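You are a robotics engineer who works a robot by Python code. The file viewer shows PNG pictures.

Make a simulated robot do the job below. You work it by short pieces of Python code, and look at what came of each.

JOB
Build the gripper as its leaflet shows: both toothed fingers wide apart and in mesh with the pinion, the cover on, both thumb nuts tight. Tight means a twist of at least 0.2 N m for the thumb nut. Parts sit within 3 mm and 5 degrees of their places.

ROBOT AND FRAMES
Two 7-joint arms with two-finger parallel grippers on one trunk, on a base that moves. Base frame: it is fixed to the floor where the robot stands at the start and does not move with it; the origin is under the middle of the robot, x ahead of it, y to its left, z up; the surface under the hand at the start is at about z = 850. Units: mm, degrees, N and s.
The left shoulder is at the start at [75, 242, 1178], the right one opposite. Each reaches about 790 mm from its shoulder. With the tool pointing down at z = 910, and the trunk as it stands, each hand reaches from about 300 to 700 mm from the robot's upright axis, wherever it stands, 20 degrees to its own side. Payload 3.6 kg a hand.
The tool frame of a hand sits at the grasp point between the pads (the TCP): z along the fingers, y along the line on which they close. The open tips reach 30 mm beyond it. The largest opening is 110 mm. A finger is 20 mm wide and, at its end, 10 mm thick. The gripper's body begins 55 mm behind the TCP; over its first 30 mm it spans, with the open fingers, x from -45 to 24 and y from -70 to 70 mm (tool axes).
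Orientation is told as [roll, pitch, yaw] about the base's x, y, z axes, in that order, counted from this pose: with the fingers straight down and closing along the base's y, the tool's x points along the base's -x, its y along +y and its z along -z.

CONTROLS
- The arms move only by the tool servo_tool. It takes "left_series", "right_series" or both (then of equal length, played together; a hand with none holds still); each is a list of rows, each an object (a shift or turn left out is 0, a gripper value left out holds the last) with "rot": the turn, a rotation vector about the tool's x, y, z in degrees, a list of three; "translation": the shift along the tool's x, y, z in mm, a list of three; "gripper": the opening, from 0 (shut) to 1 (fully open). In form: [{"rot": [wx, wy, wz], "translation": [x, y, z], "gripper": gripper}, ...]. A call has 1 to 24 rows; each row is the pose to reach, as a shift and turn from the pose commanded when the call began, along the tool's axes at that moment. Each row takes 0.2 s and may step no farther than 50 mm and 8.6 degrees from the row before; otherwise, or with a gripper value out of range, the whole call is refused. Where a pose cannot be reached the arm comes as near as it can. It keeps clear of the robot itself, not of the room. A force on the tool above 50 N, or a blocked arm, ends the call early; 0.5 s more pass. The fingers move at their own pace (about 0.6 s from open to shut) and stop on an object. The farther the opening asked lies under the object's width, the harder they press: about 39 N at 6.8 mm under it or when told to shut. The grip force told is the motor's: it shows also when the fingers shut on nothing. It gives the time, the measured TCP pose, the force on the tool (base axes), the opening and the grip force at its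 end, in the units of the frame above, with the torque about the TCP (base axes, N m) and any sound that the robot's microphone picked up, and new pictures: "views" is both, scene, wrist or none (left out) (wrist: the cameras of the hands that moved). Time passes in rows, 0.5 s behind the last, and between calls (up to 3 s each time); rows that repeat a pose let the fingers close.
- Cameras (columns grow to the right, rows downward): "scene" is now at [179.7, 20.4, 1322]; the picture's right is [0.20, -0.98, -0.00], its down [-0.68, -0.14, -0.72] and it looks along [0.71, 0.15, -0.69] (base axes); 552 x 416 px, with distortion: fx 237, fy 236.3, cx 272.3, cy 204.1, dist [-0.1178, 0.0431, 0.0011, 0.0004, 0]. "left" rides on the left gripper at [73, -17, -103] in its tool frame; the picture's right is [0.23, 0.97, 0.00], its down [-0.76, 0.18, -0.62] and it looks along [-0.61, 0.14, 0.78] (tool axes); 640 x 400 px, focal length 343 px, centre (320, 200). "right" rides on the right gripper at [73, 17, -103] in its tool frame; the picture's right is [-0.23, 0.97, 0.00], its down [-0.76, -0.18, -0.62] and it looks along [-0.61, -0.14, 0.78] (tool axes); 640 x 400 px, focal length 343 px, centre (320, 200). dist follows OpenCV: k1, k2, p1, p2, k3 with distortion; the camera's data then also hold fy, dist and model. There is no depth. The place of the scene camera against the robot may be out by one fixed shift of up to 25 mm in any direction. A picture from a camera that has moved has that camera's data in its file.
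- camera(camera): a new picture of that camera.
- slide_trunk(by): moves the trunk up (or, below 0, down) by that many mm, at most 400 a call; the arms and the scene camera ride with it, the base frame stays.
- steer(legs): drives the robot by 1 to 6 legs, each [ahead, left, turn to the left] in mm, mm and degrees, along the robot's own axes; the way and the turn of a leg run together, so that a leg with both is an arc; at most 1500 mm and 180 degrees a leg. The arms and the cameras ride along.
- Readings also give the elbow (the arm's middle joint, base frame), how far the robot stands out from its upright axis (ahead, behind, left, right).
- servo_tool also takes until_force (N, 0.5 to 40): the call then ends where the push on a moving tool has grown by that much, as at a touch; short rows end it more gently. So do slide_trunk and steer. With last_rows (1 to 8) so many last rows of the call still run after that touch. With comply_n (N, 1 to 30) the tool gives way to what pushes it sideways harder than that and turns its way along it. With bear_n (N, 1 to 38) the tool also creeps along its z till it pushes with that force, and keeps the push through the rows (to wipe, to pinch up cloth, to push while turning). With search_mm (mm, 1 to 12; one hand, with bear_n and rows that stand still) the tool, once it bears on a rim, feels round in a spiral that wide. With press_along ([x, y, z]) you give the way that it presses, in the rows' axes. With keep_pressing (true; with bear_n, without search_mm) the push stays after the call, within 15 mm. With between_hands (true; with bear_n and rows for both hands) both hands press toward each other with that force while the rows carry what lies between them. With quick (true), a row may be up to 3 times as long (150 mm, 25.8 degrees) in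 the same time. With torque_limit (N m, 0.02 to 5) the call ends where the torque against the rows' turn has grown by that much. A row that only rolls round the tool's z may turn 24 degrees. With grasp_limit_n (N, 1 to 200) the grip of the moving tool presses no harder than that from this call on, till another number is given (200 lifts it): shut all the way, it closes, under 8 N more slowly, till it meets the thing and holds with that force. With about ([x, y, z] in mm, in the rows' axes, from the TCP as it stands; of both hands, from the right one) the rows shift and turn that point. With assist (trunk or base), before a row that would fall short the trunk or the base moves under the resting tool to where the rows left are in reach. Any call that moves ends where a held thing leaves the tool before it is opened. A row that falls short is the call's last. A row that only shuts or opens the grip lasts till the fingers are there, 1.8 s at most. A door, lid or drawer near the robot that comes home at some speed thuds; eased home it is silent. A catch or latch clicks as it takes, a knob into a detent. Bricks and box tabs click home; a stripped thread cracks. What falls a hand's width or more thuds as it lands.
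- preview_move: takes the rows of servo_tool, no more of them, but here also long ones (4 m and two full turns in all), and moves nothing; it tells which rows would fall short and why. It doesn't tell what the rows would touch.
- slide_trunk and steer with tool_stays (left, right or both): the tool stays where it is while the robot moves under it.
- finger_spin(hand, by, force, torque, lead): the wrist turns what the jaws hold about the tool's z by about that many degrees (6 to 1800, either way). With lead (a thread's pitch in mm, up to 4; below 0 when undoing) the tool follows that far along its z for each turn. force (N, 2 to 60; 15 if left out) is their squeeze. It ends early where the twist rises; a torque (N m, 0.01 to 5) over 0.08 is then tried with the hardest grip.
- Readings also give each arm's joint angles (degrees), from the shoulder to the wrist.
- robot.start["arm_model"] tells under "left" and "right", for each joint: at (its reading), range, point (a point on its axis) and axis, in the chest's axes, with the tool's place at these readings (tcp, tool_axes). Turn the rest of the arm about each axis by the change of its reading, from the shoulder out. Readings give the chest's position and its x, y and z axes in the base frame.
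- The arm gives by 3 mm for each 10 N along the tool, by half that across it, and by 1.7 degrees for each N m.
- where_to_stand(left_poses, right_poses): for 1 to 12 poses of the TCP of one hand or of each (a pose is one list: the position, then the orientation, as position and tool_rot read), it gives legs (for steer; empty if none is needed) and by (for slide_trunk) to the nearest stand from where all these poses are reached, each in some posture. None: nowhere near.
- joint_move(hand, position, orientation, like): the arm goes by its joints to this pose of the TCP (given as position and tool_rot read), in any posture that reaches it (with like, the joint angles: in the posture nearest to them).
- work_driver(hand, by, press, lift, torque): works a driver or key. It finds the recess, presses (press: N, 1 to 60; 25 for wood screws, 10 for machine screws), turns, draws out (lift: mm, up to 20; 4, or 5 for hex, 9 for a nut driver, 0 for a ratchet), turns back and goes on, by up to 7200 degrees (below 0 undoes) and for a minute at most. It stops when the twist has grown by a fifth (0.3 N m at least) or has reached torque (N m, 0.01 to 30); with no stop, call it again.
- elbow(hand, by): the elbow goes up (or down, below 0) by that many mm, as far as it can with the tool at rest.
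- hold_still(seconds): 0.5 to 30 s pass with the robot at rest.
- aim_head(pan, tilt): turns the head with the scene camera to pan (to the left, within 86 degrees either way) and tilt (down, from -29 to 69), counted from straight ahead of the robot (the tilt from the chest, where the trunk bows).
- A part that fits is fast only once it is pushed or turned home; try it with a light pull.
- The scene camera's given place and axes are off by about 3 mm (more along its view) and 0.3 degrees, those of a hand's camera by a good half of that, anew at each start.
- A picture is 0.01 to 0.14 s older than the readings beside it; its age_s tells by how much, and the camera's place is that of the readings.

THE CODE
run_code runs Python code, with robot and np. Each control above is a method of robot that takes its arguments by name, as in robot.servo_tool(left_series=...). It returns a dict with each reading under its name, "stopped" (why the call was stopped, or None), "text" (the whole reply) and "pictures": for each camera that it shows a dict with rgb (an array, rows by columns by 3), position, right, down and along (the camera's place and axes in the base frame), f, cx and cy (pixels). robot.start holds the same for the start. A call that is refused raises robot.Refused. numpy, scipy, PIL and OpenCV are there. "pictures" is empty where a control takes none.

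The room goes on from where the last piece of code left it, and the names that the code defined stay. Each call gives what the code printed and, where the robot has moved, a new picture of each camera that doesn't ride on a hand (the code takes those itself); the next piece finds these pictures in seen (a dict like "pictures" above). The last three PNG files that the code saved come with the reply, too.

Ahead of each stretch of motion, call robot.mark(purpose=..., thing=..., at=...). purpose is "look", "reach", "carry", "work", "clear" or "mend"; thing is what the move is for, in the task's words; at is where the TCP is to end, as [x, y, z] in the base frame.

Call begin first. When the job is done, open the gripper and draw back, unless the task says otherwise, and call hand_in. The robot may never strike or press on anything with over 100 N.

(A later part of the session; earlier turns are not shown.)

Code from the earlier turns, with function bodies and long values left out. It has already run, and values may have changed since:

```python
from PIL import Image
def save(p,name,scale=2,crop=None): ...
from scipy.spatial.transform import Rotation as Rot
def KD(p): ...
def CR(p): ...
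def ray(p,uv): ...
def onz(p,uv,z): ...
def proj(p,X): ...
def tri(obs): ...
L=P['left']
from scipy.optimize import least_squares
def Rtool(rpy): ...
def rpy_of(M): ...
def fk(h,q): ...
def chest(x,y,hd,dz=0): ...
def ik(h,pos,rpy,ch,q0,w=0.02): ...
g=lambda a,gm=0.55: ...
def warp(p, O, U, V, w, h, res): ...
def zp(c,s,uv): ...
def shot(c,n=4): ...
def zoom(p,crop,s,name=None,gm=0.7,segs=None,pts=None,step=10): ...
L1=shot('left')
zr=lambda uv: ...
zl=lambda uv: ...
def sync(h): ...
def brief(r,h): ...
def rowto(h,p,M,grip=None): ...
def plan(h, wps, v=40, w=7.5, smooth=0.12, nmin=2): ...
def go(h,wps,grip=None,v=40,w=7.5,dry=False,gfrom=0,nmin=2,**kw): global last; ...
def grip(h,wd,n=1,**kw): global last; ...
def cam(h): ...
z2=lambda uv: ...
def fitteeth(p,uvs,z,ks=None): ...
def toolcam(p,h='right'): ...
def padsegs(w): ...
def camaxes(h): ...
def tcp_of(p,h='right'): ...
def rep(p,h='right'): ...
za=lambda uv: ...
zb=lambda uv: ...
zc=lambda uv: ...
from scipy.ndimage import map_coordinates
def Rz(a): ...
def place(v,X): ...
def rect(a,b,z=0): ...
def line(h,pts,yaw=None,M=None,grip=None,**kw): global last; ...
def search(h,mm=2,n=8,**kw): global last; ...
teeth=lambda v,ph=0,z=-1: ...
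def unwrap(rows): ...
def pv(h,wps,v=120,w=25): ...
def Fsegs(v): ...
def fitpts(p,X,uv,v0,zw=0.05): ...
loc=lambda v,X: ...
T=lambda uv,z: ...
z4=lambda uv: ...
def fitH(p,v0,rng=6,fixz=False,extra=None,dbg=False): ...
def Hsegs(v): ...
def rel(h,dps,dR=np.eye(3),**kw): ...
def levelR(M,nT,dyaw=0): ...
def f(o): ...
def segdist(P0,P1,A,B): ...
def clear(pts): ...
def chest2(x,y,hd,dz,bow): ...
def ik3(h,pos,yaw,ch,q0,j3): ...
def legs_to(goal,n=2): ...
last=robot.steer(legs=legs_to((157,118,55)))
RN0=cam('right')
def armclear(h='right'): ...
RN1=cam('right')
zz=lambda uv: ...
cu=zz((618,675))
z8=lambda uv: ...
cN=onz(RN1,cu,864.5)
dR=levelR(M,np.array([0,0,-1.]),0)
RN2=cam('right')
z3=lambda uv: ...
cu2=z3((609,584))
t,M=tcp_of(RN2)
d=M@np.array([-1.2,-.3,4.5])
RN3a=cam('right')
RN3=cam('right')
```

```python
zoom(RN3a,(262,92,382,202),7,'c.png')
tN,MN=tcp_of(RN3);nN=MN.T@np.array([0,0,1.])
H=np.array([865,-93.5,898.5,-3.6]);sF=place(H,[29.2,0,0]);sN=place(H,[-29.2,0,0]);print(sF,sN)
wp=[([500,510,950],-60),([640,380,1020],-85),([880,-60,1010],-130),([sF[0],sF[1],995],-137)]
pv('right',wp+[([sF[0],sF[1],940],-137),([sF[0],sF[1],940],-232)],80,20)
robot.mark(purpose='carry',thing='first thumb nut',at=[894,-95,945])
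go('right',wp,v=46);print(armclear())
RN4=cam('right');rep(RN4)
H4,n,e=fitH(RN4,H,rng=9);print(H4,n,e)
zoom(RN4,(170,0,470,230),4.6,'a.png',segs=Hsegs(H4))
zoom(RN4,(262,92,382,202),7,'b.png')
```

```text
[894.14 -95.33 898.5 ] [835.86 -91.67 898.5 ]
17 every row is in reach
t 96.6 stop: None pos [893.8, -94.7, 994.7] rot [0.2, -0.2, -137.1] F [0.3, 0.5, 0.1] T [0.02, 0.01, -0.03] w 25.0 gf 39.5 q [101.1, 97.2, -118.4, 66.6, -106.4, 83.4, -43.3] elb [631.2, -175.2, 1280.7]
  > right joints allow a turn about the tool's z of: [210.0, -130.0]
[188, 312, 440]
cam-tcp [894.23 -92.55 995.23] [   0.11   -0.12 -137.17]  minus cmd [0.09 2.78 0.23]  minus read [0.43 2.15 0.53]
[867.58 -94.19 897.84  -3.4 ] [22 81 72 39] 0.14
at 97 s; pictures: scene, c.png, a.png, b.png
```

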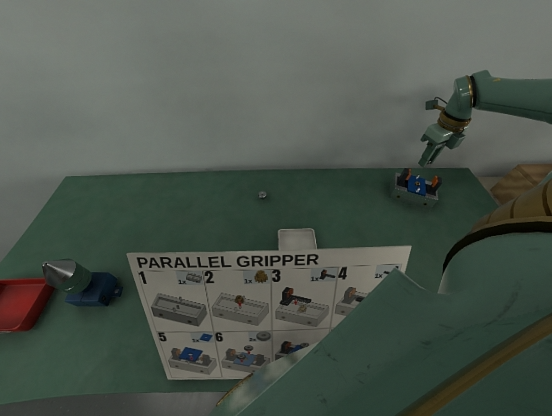

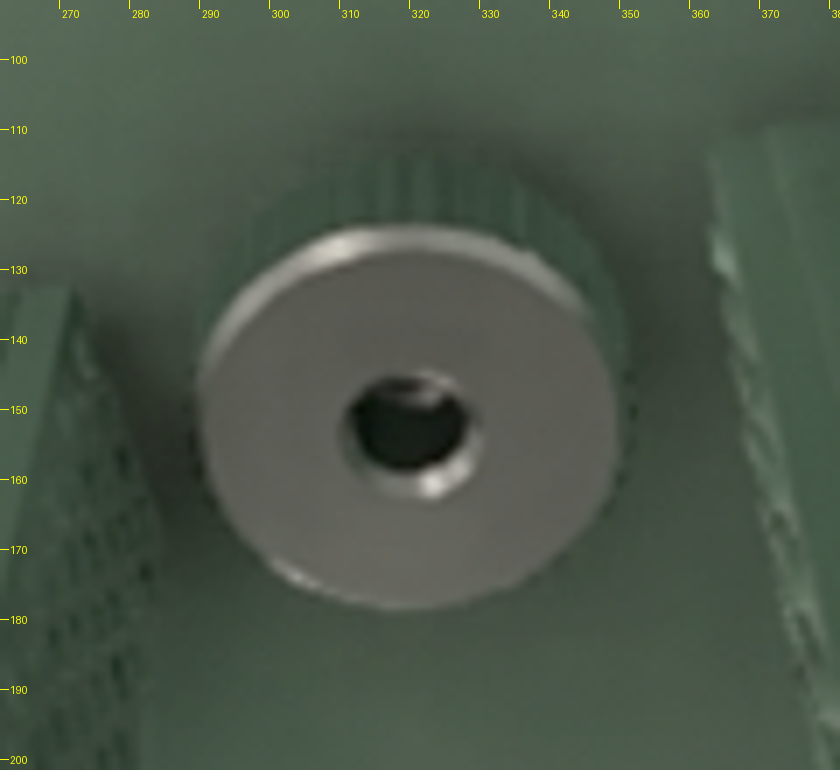

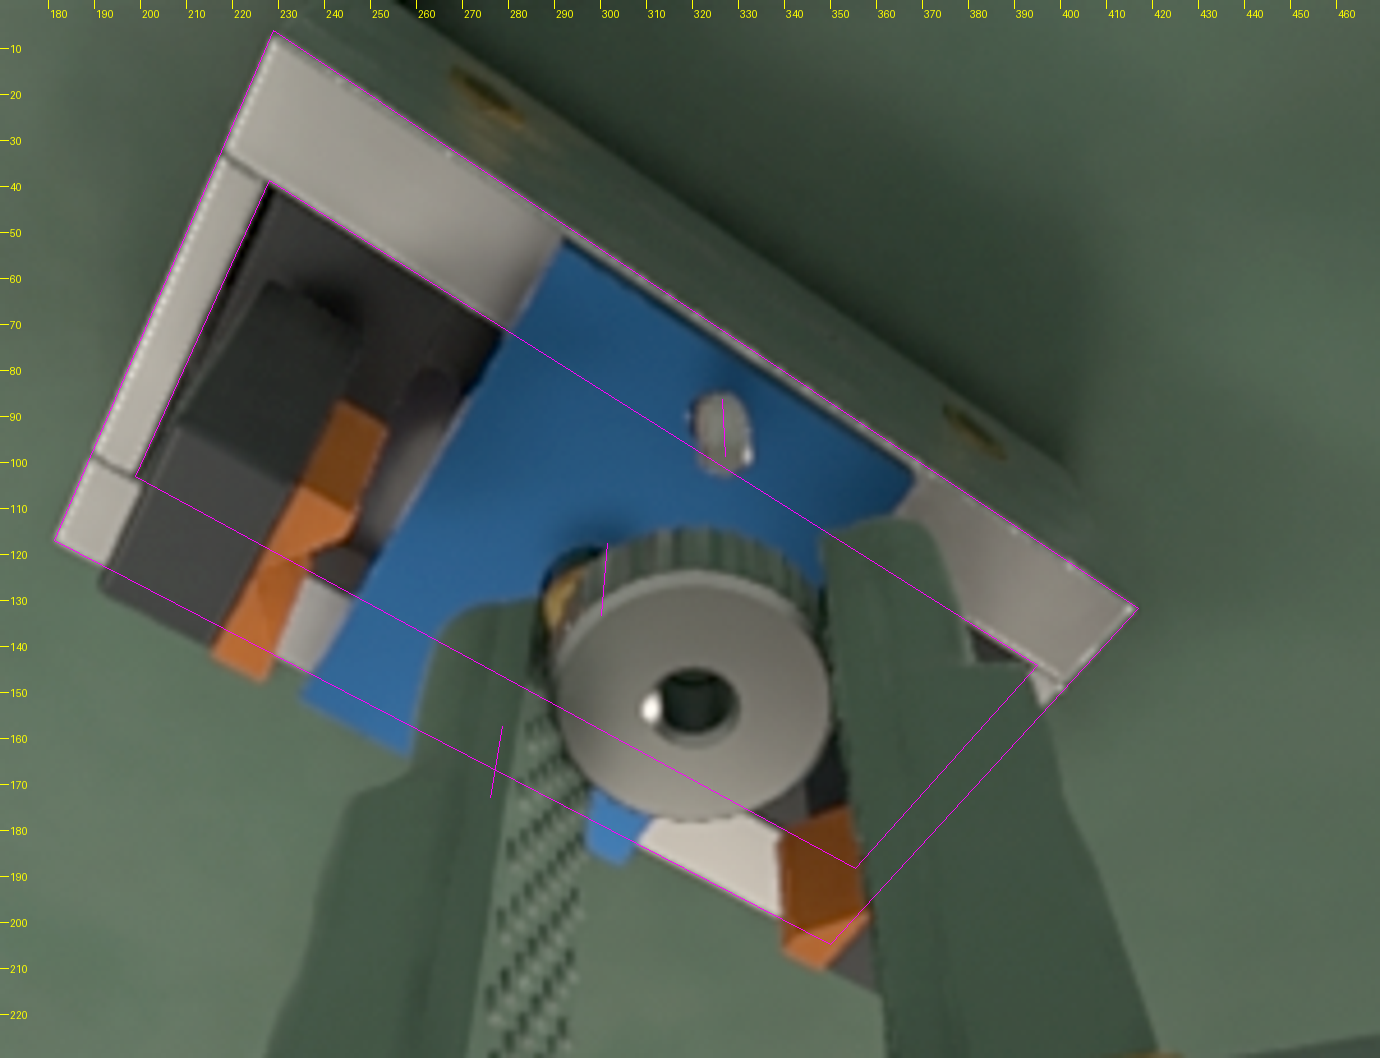

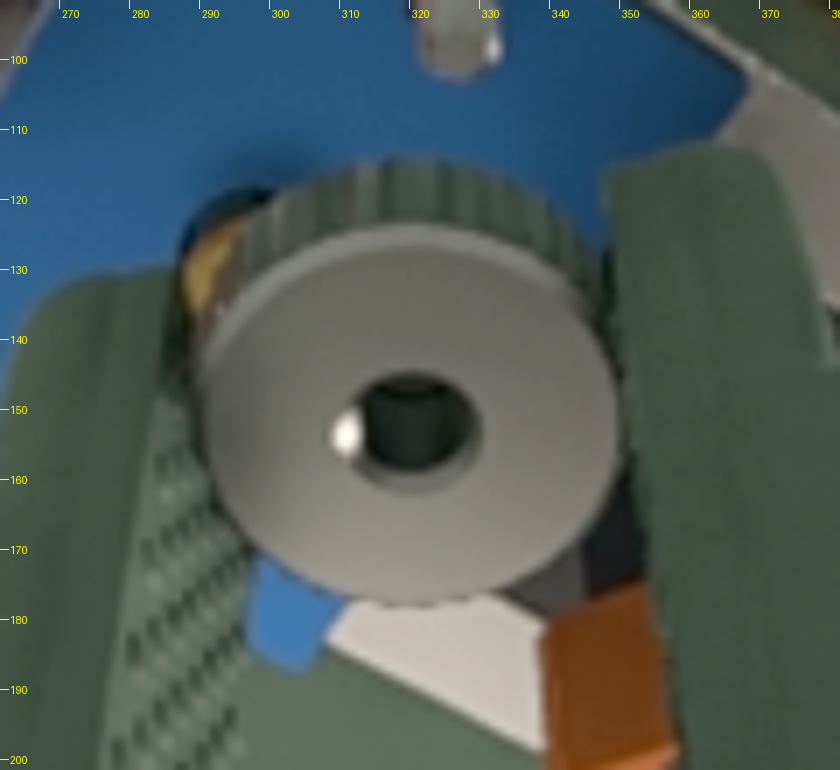

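```python
def fitcirc(p,c0,r0=13,sect=None):
    im=p['rgb'].astype(float);l=(im[...,0]+im[...,2])/2;c=np.array(c0,float)
    for it in range(2):
        Q=[]
        for a in np.radians(np.arange(0,360,6)):
            rr=np.arange(r0-4,r0+4,.05);X=c+rr[:,None]*[np.cos(a),np.sin(a),0];q=proj(p,X)
            v=map_coordinates(l,q[:,::-1].T,order=3);mid=(v[:20].mean()+v[-20:].mean())/2
            k=np.where(v>mid)[0]
            if len(k): Q.append(X[k[-1]][:2])
        Q=np.array(Q);s=least_squares(lambda w:np.linalg.norm(Q-w[:2],axis=1)-w[2],np.r_[c[:2],r0],loss='soft_l1',f_scale=.2);c[:2]=s.x[:2]
    return s.x[:2].round(1).tolist(),round(2*s.x[2],2)
for z in (860,865,870):
    print(z)
    for nm,p,uv in (('L n1',L,(566.3,93.7)),('RN0 n1',RN0,(233.3,30.5)),('RN1',RN1,cu),('RN2',RN2,cu2),('RN3a',RN3a,(320,153.8)),('L n2',L,(394.8,198.3)),('L1 n2',L1,(436.3,149.6)),('RN0 n2',RN0,(377.2,203.7))):
        print('  ',nm,fitcirc(p,onz(p,uv,z)))
a=zoom(RN0,(357,180,397,220),15,gm=.5);b=zoom(L,(375,175,415,215),15,gm=.5);c=zoom(L1,(600,70,640,110),15,gm=.5)
im=Image.new('RGB',(1800,600));im.paste(a,(0,0));im.paste(b,(600,0));im.paste(c,(1200,0));im.save('b.png')
```

```text
860
   L n1 ([490.8, 520.1], np.float64(25.52))
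   RN0 n1 ([492.3, 516.1], np.float64(25.17))
   RN1 ([495.4, 513.0], np.float64(26.31))
   RN2 ([494.9, 513.8], np.float64(26.38))
   RN3a ([493.7, 513.2], np.float64(26.52))
   L n2 ([711.4, 360.3], np.float64(26.08))
   L1 n2 ([710.6, 360.5], np.float64(25.46))
   RN0 n2 ([712.0, 357.1], np.float64(26.81))
865
   L n1 ([489.7, 516.1], np.float64(25.23))
   RN0 n1 ([493.0, 517.5], np.float64(24.82))
   RN1 ([494.7, 515.3], np.float64(25.5))
   RN2 ([494.0, 516.6], np.float64(25.34))
   RN3a ([492.9, 516.1], np.float64(25.46))
   L n2 ([707.9, 358.1], np.float64(25.75))
   L1 n2 ([709.3, 357.2], np.float64(25.15))
   RN0 n2 ([709.7, 360.7], np.float64(26.41))
870
   L n1 ([488.7, 512.1], np.float64(24.96))
   RN0 n1 ([493.8, 518.8], np.float64(24.45))
   RN1 ([493.9, 517.6], np.float64(24.7))
   RN2 ([493.2, 519.3], np.float64(24.31))
   RN3a ([492.0, 518.9], np.float64(24.41))
   L n2 ([704.4, 355.9], np.float64(25.43))
   L1 n2 ([708.0, 354.0], np.float64(24.86))
   RN0 n2 ([707.5, 364.2], np.float64(26.01))
at 97 s; pictures: b.png
```

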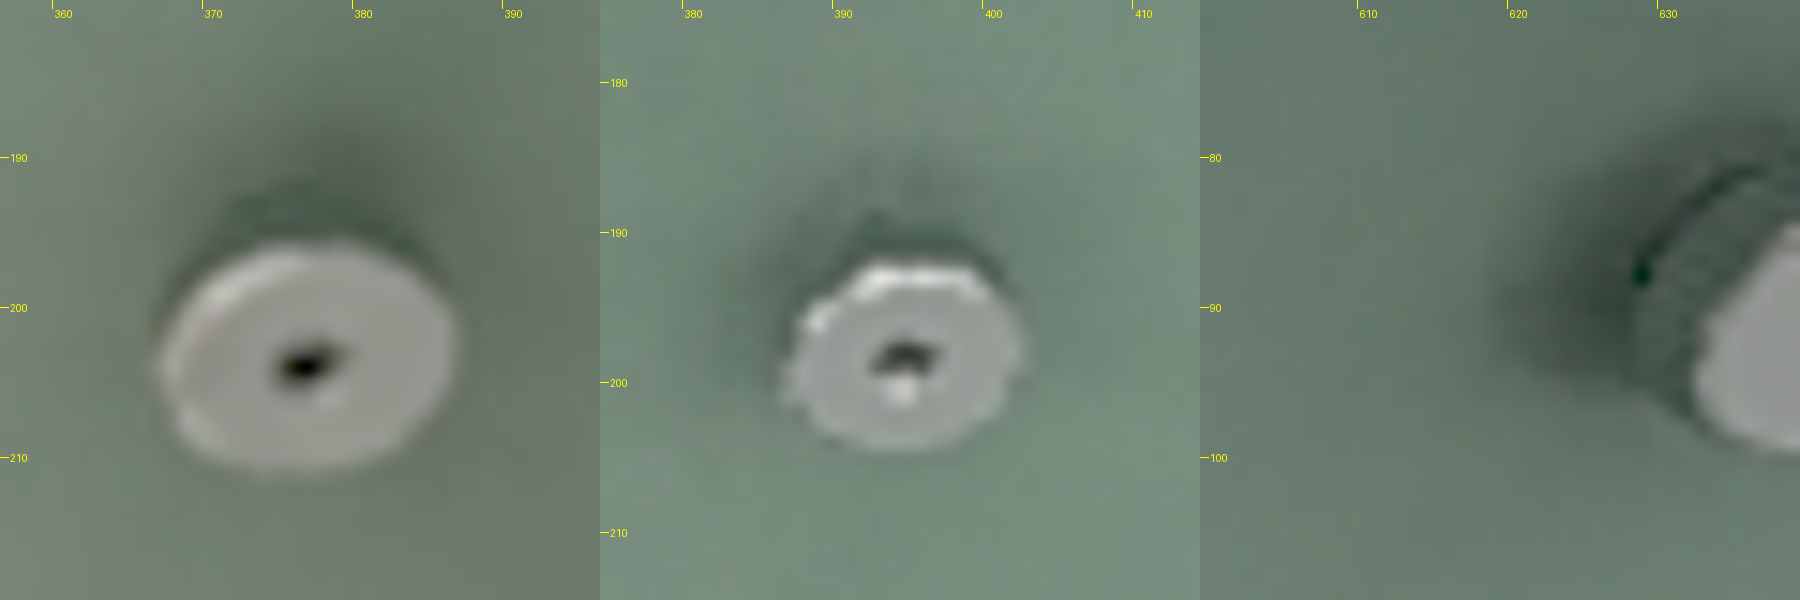

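```python
t,M=tcp_of(RN4)
nutT=M.T@(onz(RN4,(320.2,153.3),t[2]-21.5)-t);print(nutT)
refN=nutT-11.5*nN
sL=loc(H4,onz(RN4,(326.4,97.7),H4[2]+18.5));print('stud in housing',sL)
sLF=(sL+[29.2,0,18.5])/2
dR=levelR(M,nN,0);d=place(H4,sLF)+[0,0,3]-(t+dR@M@refN);print(d,np.degrees(Rot.from_matrix(dR).as_rotvec()))
rel('right',[d*[.7,.7,.15],d*[1,1,.5],d*[1,1,.85],d],dR)
RN5=cam('right');rep(RN5)
H5,n,e=fitH(RN5,H4);print(H5,n,e)
t,M=tcp_of(RN5);off=place(H5,sLF)-(t+M@refN);print('offset',off)
zoom(RN5,(140,0,470,250),4.2,'a.png',segs=Hsegs(H5))
```

```text
[ 0.37  0.19 21.5 ]
stud in housing [29.44  0.71 18.5 ]
[  2.28  -3.17 -42.89] [0.25 0.12 0.  ]
t 98.5 stop: None pos [896.8, -98.9, 953.0] rot [-0.3, 0.0, -137.0] F [0.2, -0.8, -0.5] T [-0.03, 0.0, 0.0] w 25.0 gf 39.1 q [96.5, 91.9, -127.4, 60.4, -90.5, 71.0, -44.0] elb [646.4, -154.1, 1278.9]
  > right joints allow a turn about the tool's z of: [210.0, -120.0]
cam-tcp [897.02 -98.04 951.91] [  -0.26    0.05 -137.01]  minus cmd [ 0.6   0.46 -0.2 ]  minus read [ 0.22  0.86 -1.09]
[867.58 -96.02 896.75  -3.37] [14 82 72 36] 0.18
offset [-0.5   0.43 -3.67]
at 99 s; pictures: scene, a.png
```

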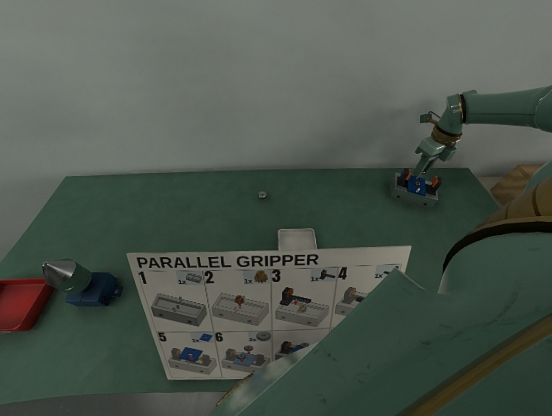

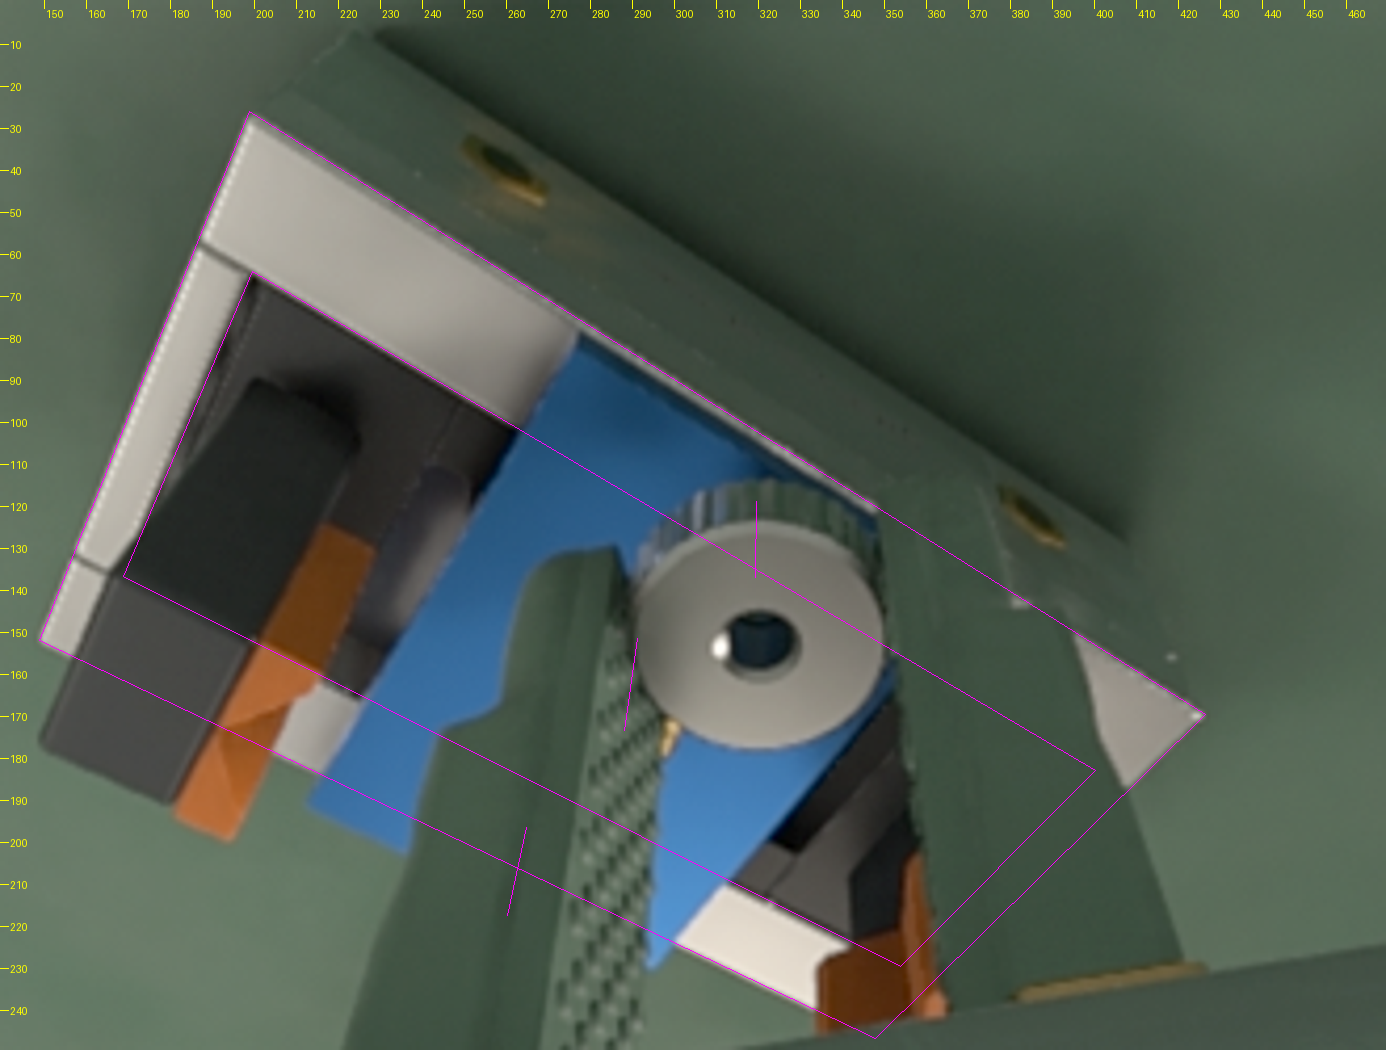

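```python
def nutcheck(Hprev,sL_,name='a.png'):
    p=cam('right');Hh,n,e=fitH(p,Hprev);t,M=tcp_of(p)
    off=place(Hh,sL_)-(t+M@refN)
    print('H',Hh,n,e,'stud top - nut bottom',off,'in tool',M.T@off,'tcp over housing',(t[2]-Hh[2]).round(2),'rpy',rpy_of(M))
    zoom(p,(200,50,440,240),5.5,name,segs=Hsegs(Hh)[:1]);return p,Hh,off
rel('right',[[-.45,.35,z] for z in (-.7,-2,-3.5,-5,-7,-9,-11,-13,-15)],until_force=5)
RN6,H6,off=nutcheck(H5,sLF)
```

```text
t 100.2 stop: stopped in row 6 (right hand): the force on the tool changed by as much as was asked; the commanded pose now lies on the row's line, as far along as the tool got pos [895.3, -96.3, 950.8] rot [-0.2, 0.0, -137.0] F [-0.2, 0.2, 1.2] T [-0.03, -0.01, 0.01] w 25.0 gf 39.2 q [95.9, 91.5, -127.7, 60.3, -89.5, 70.0, -43.7] elb [649.1, -148.7, 1282.0]
  > right joints allow a turn about the tool's z of: [210.0, -130.0]
  > stopped in row 6 (right hand): the force on the tool changed by as much as was asked; the commanded pose now lies on the row's line, as far along as the tool got
H [868.97 -95.24 897.8   -3.48] [15 73 72 36] 0.18 stud top - nut bottom [ 0.04 -0.63 -1.09] in tool [-0.4   0.49  1.09] tcp over housing 52.59 rpy [  -0.21    0.06 -137.06]
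at 100 s; pictures: scene, a.png
```

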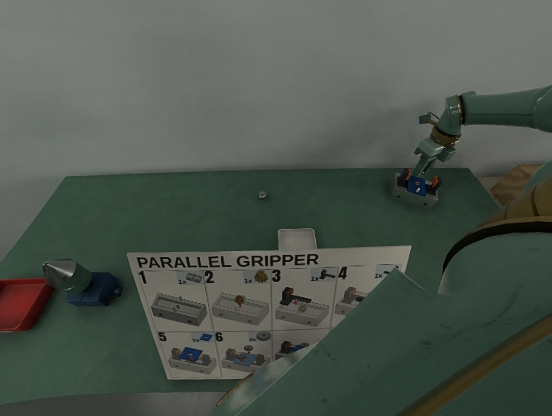

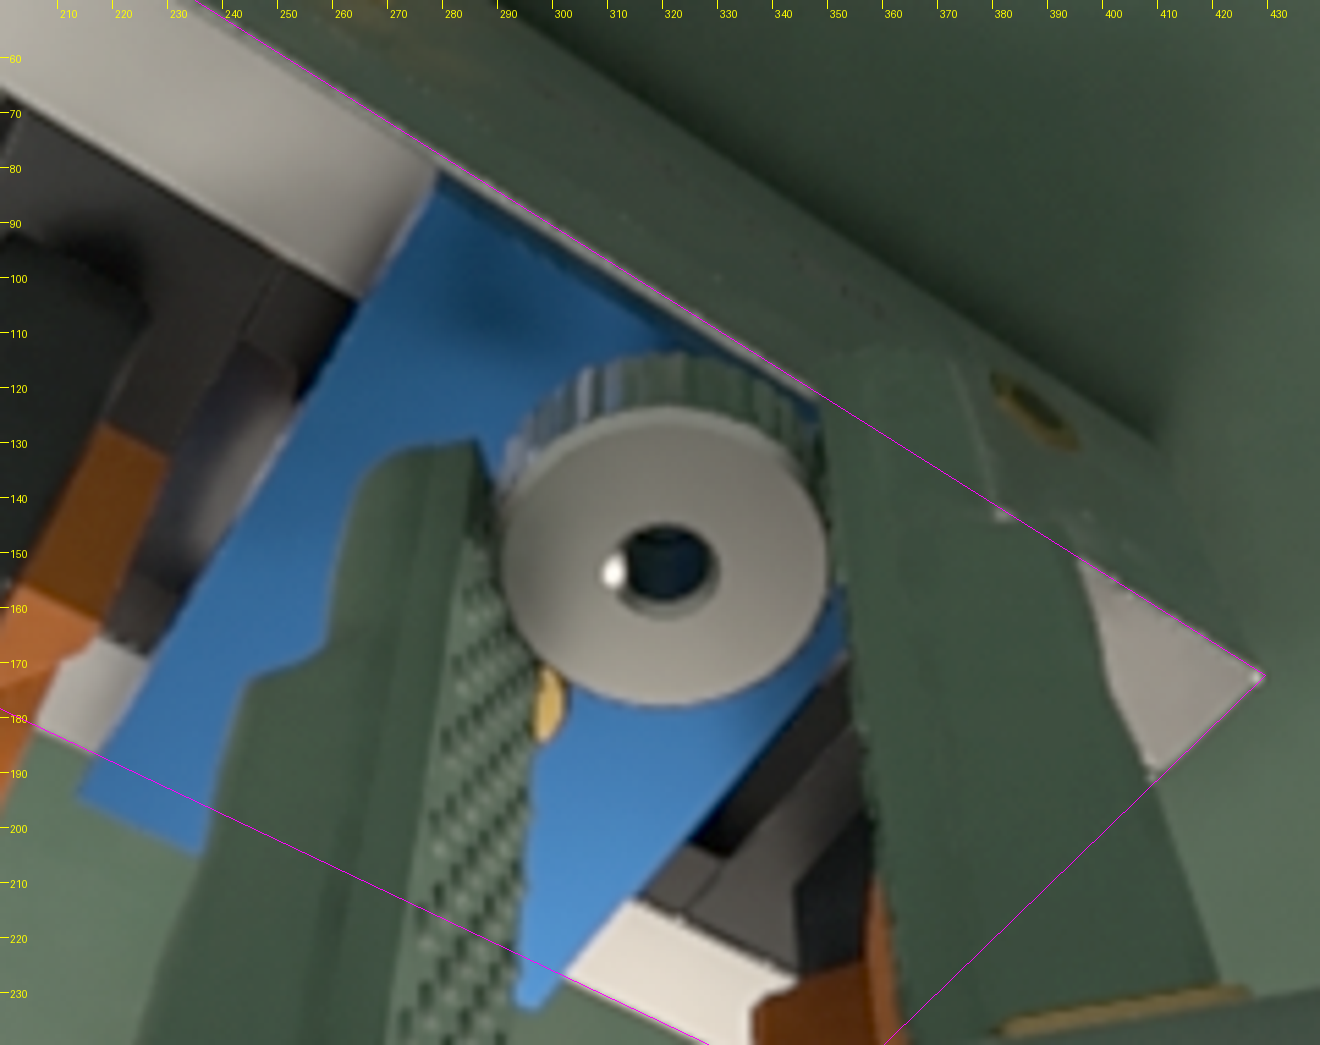

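```python
robot.mark(purpose='work',thing='first thumb nut',at=[895,-96,937])
search('right',3,6)
RN7,H7,off=nutcheck(H6,sLF)
```

```text
t 105.4 stop: stopped in row 2 (right hand): it sank and bears again, or is held from two sides; the commanded pose is now the measured one pos [893.5, -99.5, 941.5] rot [-0.2, -0.3, -137.0] F [-2.2, -0.5, 1.6] T [-0.01, -0.01, 0.0] w 25.0 gf 39.0 q [93.6, 90.6, -128.4, 59.6, -86.5, 67.9, -43.9] elb [648.3, -150.8, 1276.0]
  > left_mean force: [0.1, -0.1, -0.16]
  > right_mean force: [-0.11, -0.25, 3.87]
  > right joints allow a turn about the tool's z of: [210.0, -120.0]
  > the right tool went since the first touch: [-2.5, -2.7, -9.0]
  > stopped in row 2 (right hand): it sank and bears again, or is held from two sides; the commanded pose is now the measured one
H [868.83 -95.74 897.03  -3.52] [16 79 72 32] 0.18 stud top - nut bottom [3.32 2.03 7.78] in tool [ 3.79  0.74 -7.8 ] tcp over housing 43.72 rpy [  -0.24   -0.22 -137.07]
at 105 s; pictures: scene, a.png
```

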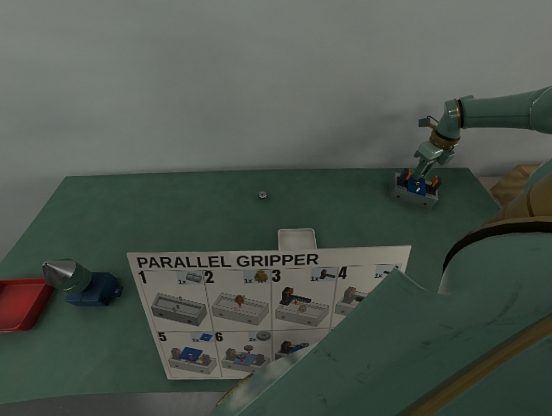

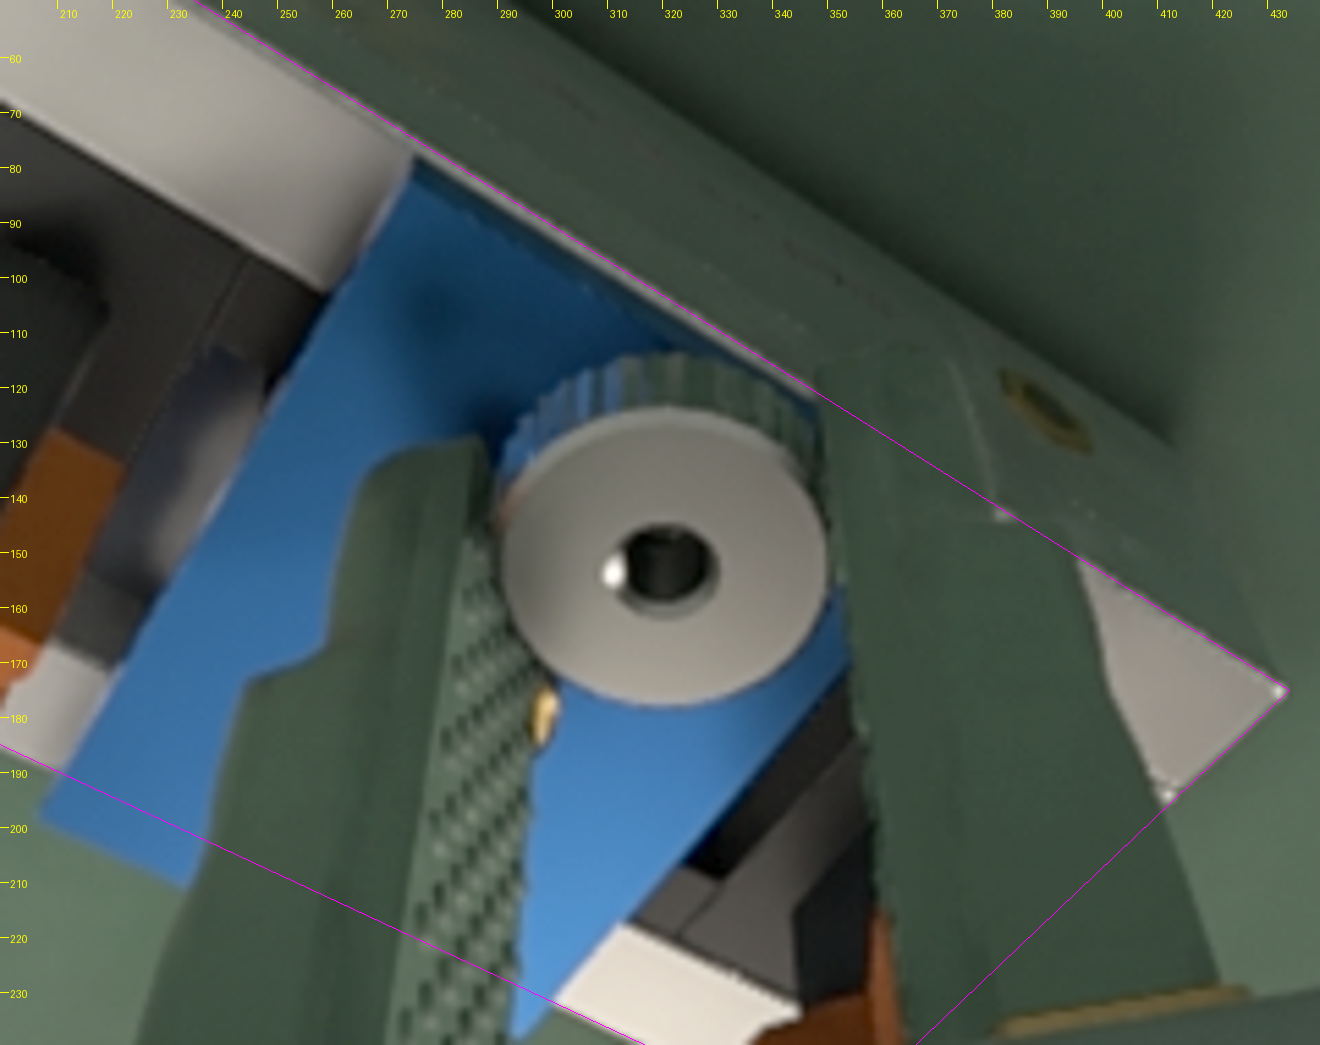

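```python
t,M=tcp_of(RN7);AX=np.array([0.9,1.05,0])
def nutpose(p,Hh,sL_,uv):
    b=min((np.linalg.norm(proj(p,place(Hh,[[sL_[0],sL_[1],z]]))[0]-uv),z) for z in np.arange(15,45,.05));return round(b[1],2),round(b[0],2)
print('nut top over housing',nutpose(RN7,H7,sLF,(320.2,153.3)))
d=place(H7,sLF)-(t+M@(AX+[0,0,20]));d[2]=4.3;print(d)
rel('right',[[0,0,.3],[0,0,.5],d*.6,d],grip=35)
RN8,H8,off=nutcheck(H7,sLF,'a.png')
t,M=tcp_of(RN8);print('axis offset',place(H8,sLF)-(t+M@(AX+[0,0,20])))
```

```text
nut top over housing (np.float64(28.6), np.float64(0.35))
[2.3  2.28 4.3 ]
t 106.8 stop: None pos [895.7, -97.1, 946.1] rot [-0.2, -0.3, -137.0] F [0.4, 0.3, 0.7] T [-0.01, -0.02, -0.01] w 34.7 gf 0.2 q [94.1, 90.5, -127.6, 59.5, -87.7, 69.2, -43.9] elb [648.7, -148.3, 1279.1]
  > right joints allow a turn about the tool's z of: [210.0, -120.0]
H [867.82 -95.02 898.11  -3.46] [ 5 58 72 36] 0.13 stud top - nut bottom [ 0.75 -0.69  3.46] in tool [ 0.06  1.   -3.47] tcp over housing 48.04 rpy [  -0.2    -0.23 -137.03]
axis offset [-0.27 -0.45 -9.53]
at 107 s; pictures: scene, a.png
```

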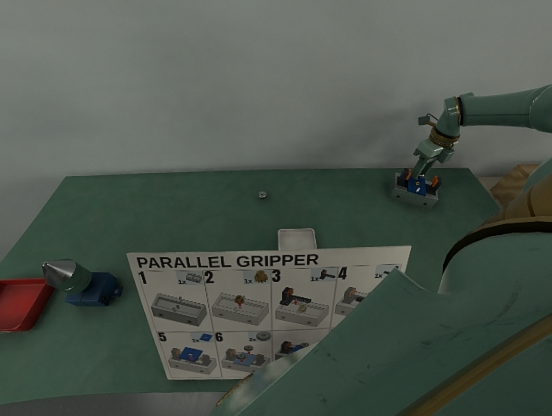

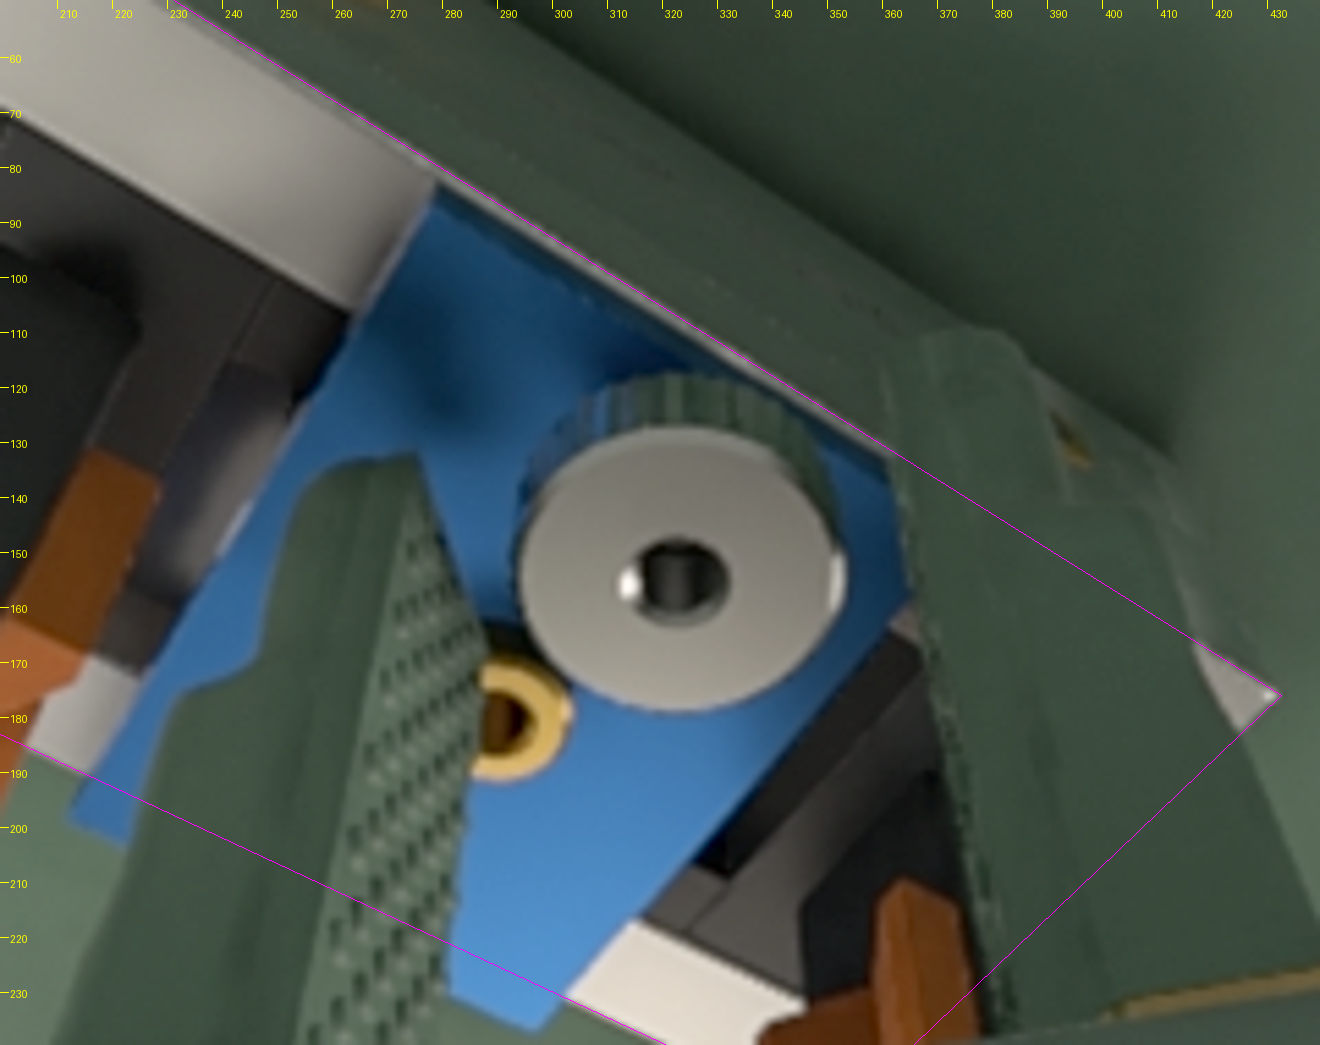

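```python
def onx(p,uv,x):
    t,M=tcp_of(p);o=M.T@(p['position']-t);d=M.T@ray(p,uv);return o+d*(x-o[0])/d[0]
zz=lambda uv:zp((200,50),5.5,uv)
fo=[onx(RN8,zz(u),8) for u in [(172,700),(110,880),(52,1040),(1140,507),(1215,720),(1310,880)]];print(fo)
print('nut top',nutpose(RN8,H8,sLF,zz((678,583))))
def spin(by,**kw):
    global last
    last=robot.finger_spin(hand='right',by=by,**kw);sync('right');brief(last,'right')
if max(abs(f_[1]-1) for f_ in fo if f_[2]>-8)<36.5:
    spin(360,force=15,torque=0.08,lead=1.0)
    RN9,H9,off=nutcheck(H8,sLF,'a.png')
```

```text
[array([  8.  , -32.82,   4.39]), array([  8.  , -32.67, -14.85]), array([  8.  , -32.75, -28.52]), array([ 8.  , 33.21,  4.44]), array([  8.  ,  32.68, -18.9 ]), array([  8.  ,  34.09, -32.74])]
nut top (np.float64(28.7), np.float64(0.22))
t 119.5 stop: None pos [895.7, -97.8, 944.0] rot [0.4, 0.3, 43.0] F [-0.5, 0.4, 0.6] T [0.03, 0.01, 0.0] w 40.2 gf 0.0 q [61.6, 90.4, -96.1, 59.3, -86.2, 68.4, 135.7] elb [648.7, -148.3, 1279.1]
  > left_mean force: [0.05, 0.25, -0.05]
  > right_mean force: [-0.62, -0.31, -0.63]
  > fingers rolled: 360.0
  > strokes: 3
H [865.87 -95.99 897.92  -3.43] [25 48 27 38] 0.1 stud top - nut bottom [-0.5   0.38  4.88] in tool [ 0.14  0.64 -4.88] tcp over housing 46.61 rpy [ 0.34  0.37 43.07]
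at 120 s; pictures: scene, a.png
```

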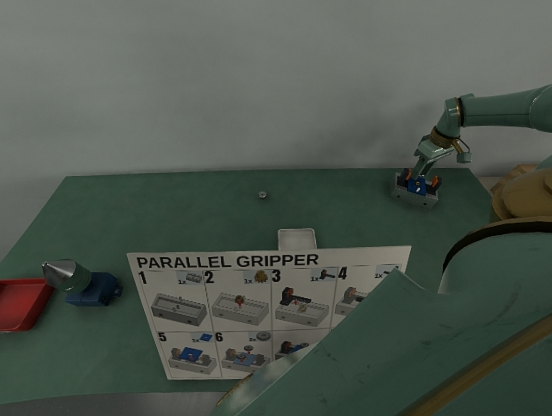

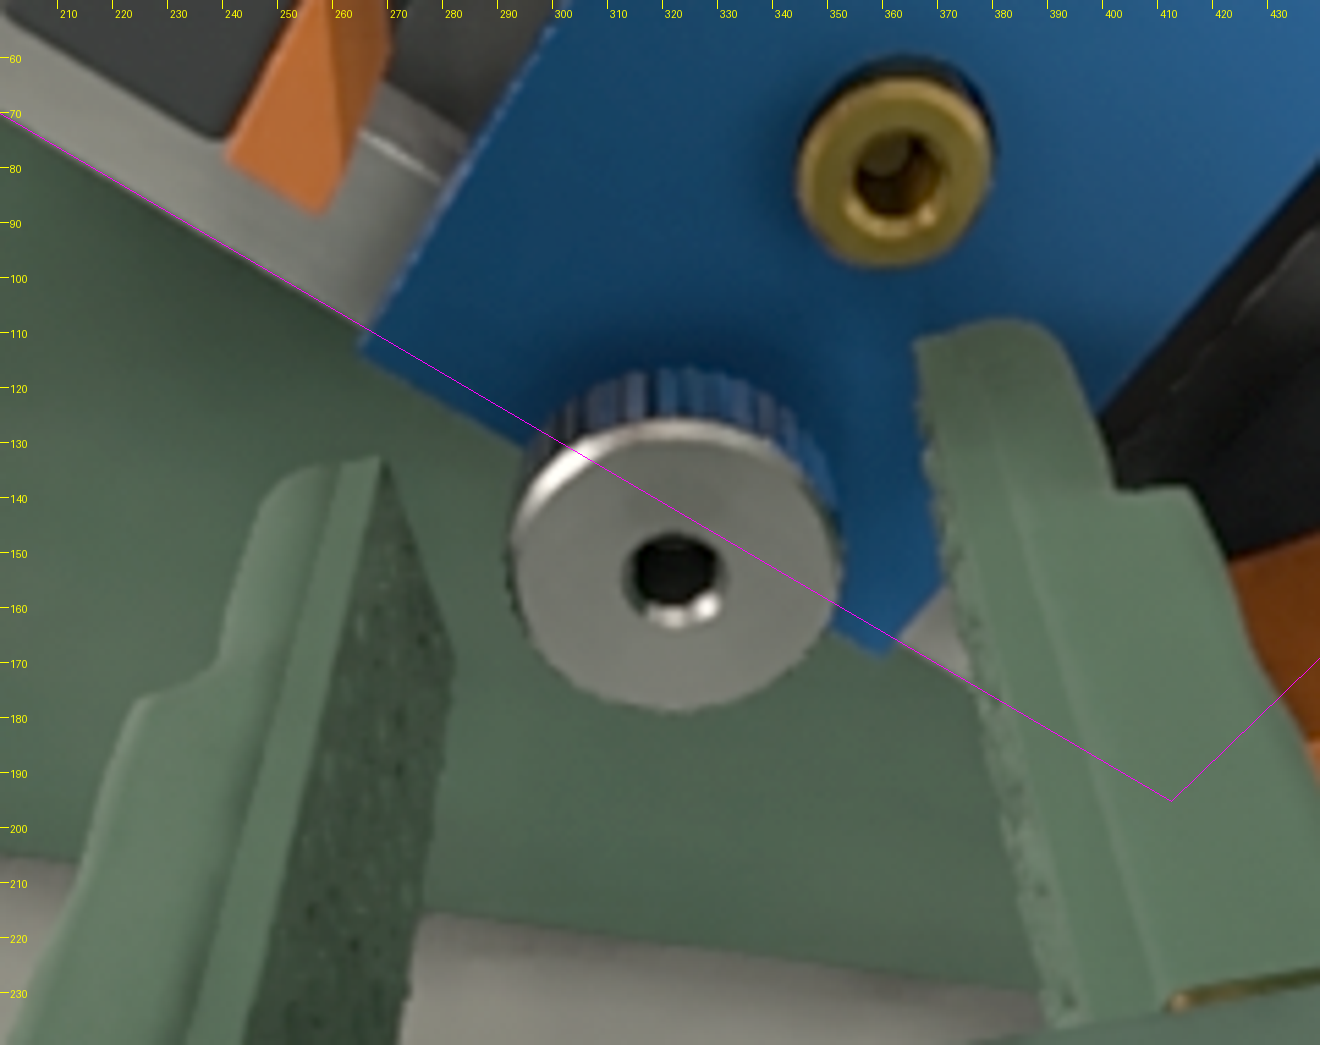

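```python
print('nut top',nutpose(RN9,H9,sLF,zz((675,579))),nutpose(RN9,H9,[29.2,0],zz((675,579))),nutpose(RN8,H8,[29.2,0],zz((678,583))))
print('hub',loc(H9,onz(RN9,zz((895,175)),H9[2]+11)))
t,M=tcp_of(RN9);print('axis offset',place(H9,sLF)-(t+M@(AX+[0,0,20])))
zoom(RN9,(100,0,640,260),2.6,'b.png',segs=Hsegs(H9))
print(last['text'])
```

```text
nut top (np.float64(26.9), np.float64(0.43)) (np.float64(27.4), np.float64(0.97)) (np.float64(28.2), np.float64(0.32))
hub [-0.43  0.4  11.  ]
axis offset [ 0.34  0.13 -8.13]
time: 119.5
left_position: [281.4, 597.0, 1319.4]
left_tool_rot: [0.0, 0.0, 55.4]
left_wrist_force: [0.2, 0.6, 0.9]
left_mean force: [0.05, 0.25, -0.05]
left_torque: [0.0, -0.01, 0.0]
left_grip_width: 110.2
left_grip_force: 0.1
left_joint angles: [134.2, 30.8, -110.6, 85.8, 162.4, -116.2, 88.9]
left_elbow: [-2.6, 546.7, 1470.0]
right_position: [895.7, -97.8, 944.0]
right_tool_rot: [0.4, 0.3, 43.0]
right_wrist_force: [-0.5, 0.4, 0.6]
right_mean force: [-0.62, -0.31, -0.63]
right_torque: [0.03, 0.01, 0.0]
right_grip_width: 40.2
right_grip_force: 0.0
right_joint angles: [61.6, 90.4, -96.1, 59.3, -86.2, 68.4, 135.7]
right_elbow: [648.7, -148.3, 1279.1]
trunk travel left (down, up): [-410.0, 353.0]
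robot x, y, heading: [160.1, 112.0, 55.4]
stands out: [522.0, 315.0, 453.0, 787.0]
chest position: [172.0, 133.3, 1296.2]
chest axes: [[0.5684, 0.82, -0.0675], [-0.8218, 0.5697, 0.0002], [0.0386, 0.0553, 0.9977]]
head pan, tilt: [-38.1, 52.0]
fingers rolled: 360.0
strokes: 3
at 120 s; pictures: b.png
```

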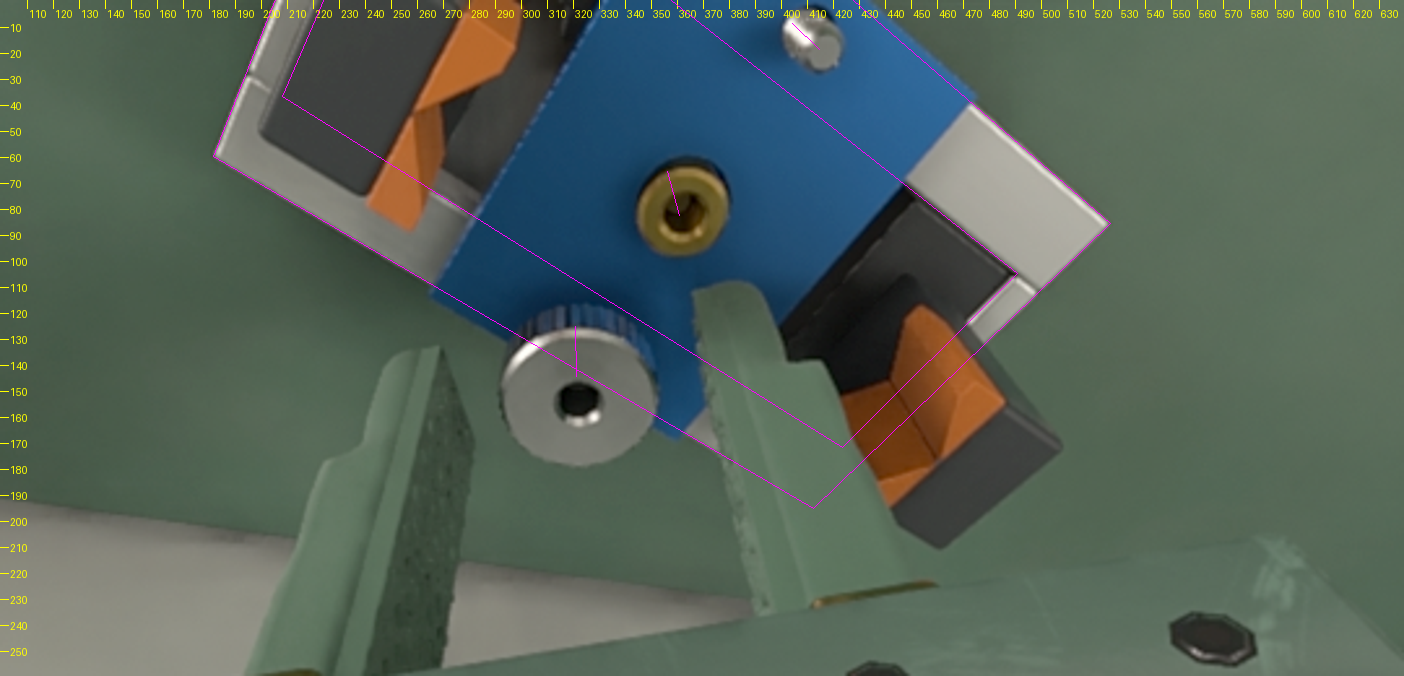

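```python
spin(1620,force=15,torque=0.08,lead=1.0)
RN10,H10,off=nutcheck(H9,sLF,'a.png')
```

```text
t 169.2 stop: the twist at the wrist rose to the torque asked for pos [895.5, -98.4, 942.2] rot [0.5, -0.2, 90.5] F [-0.8, 0.1, 0.3] T [0.0, -0.03, -0.03] w 39.5 gf 0.1 q [12.2, 89.9, -47.3, 58.7, -85.5, 67.9, 87.8] elb [654.1, -148.8, 1275.7]
  > left_mean force: [0.04, -0.49, 0.2]
  > right_mean force: [-0.48, -0.55, -0.13]
  > fingers rolled: 1054.0
  > strokes: 8
  > stopped: the twist at the wrist rose to the torque asked for
H [ 865.68 -103.54  903.48   -3.63] [ 0 59 28 55] 0.09 stud top - nut bottom [-1.55 -6.94 14.75] in tool [  6.89   1.74 -14.75] tcp over housing 36.75 rpy [ 0.43 -0.13 90.66]
at 169 s; pictures: scene, a.png
```

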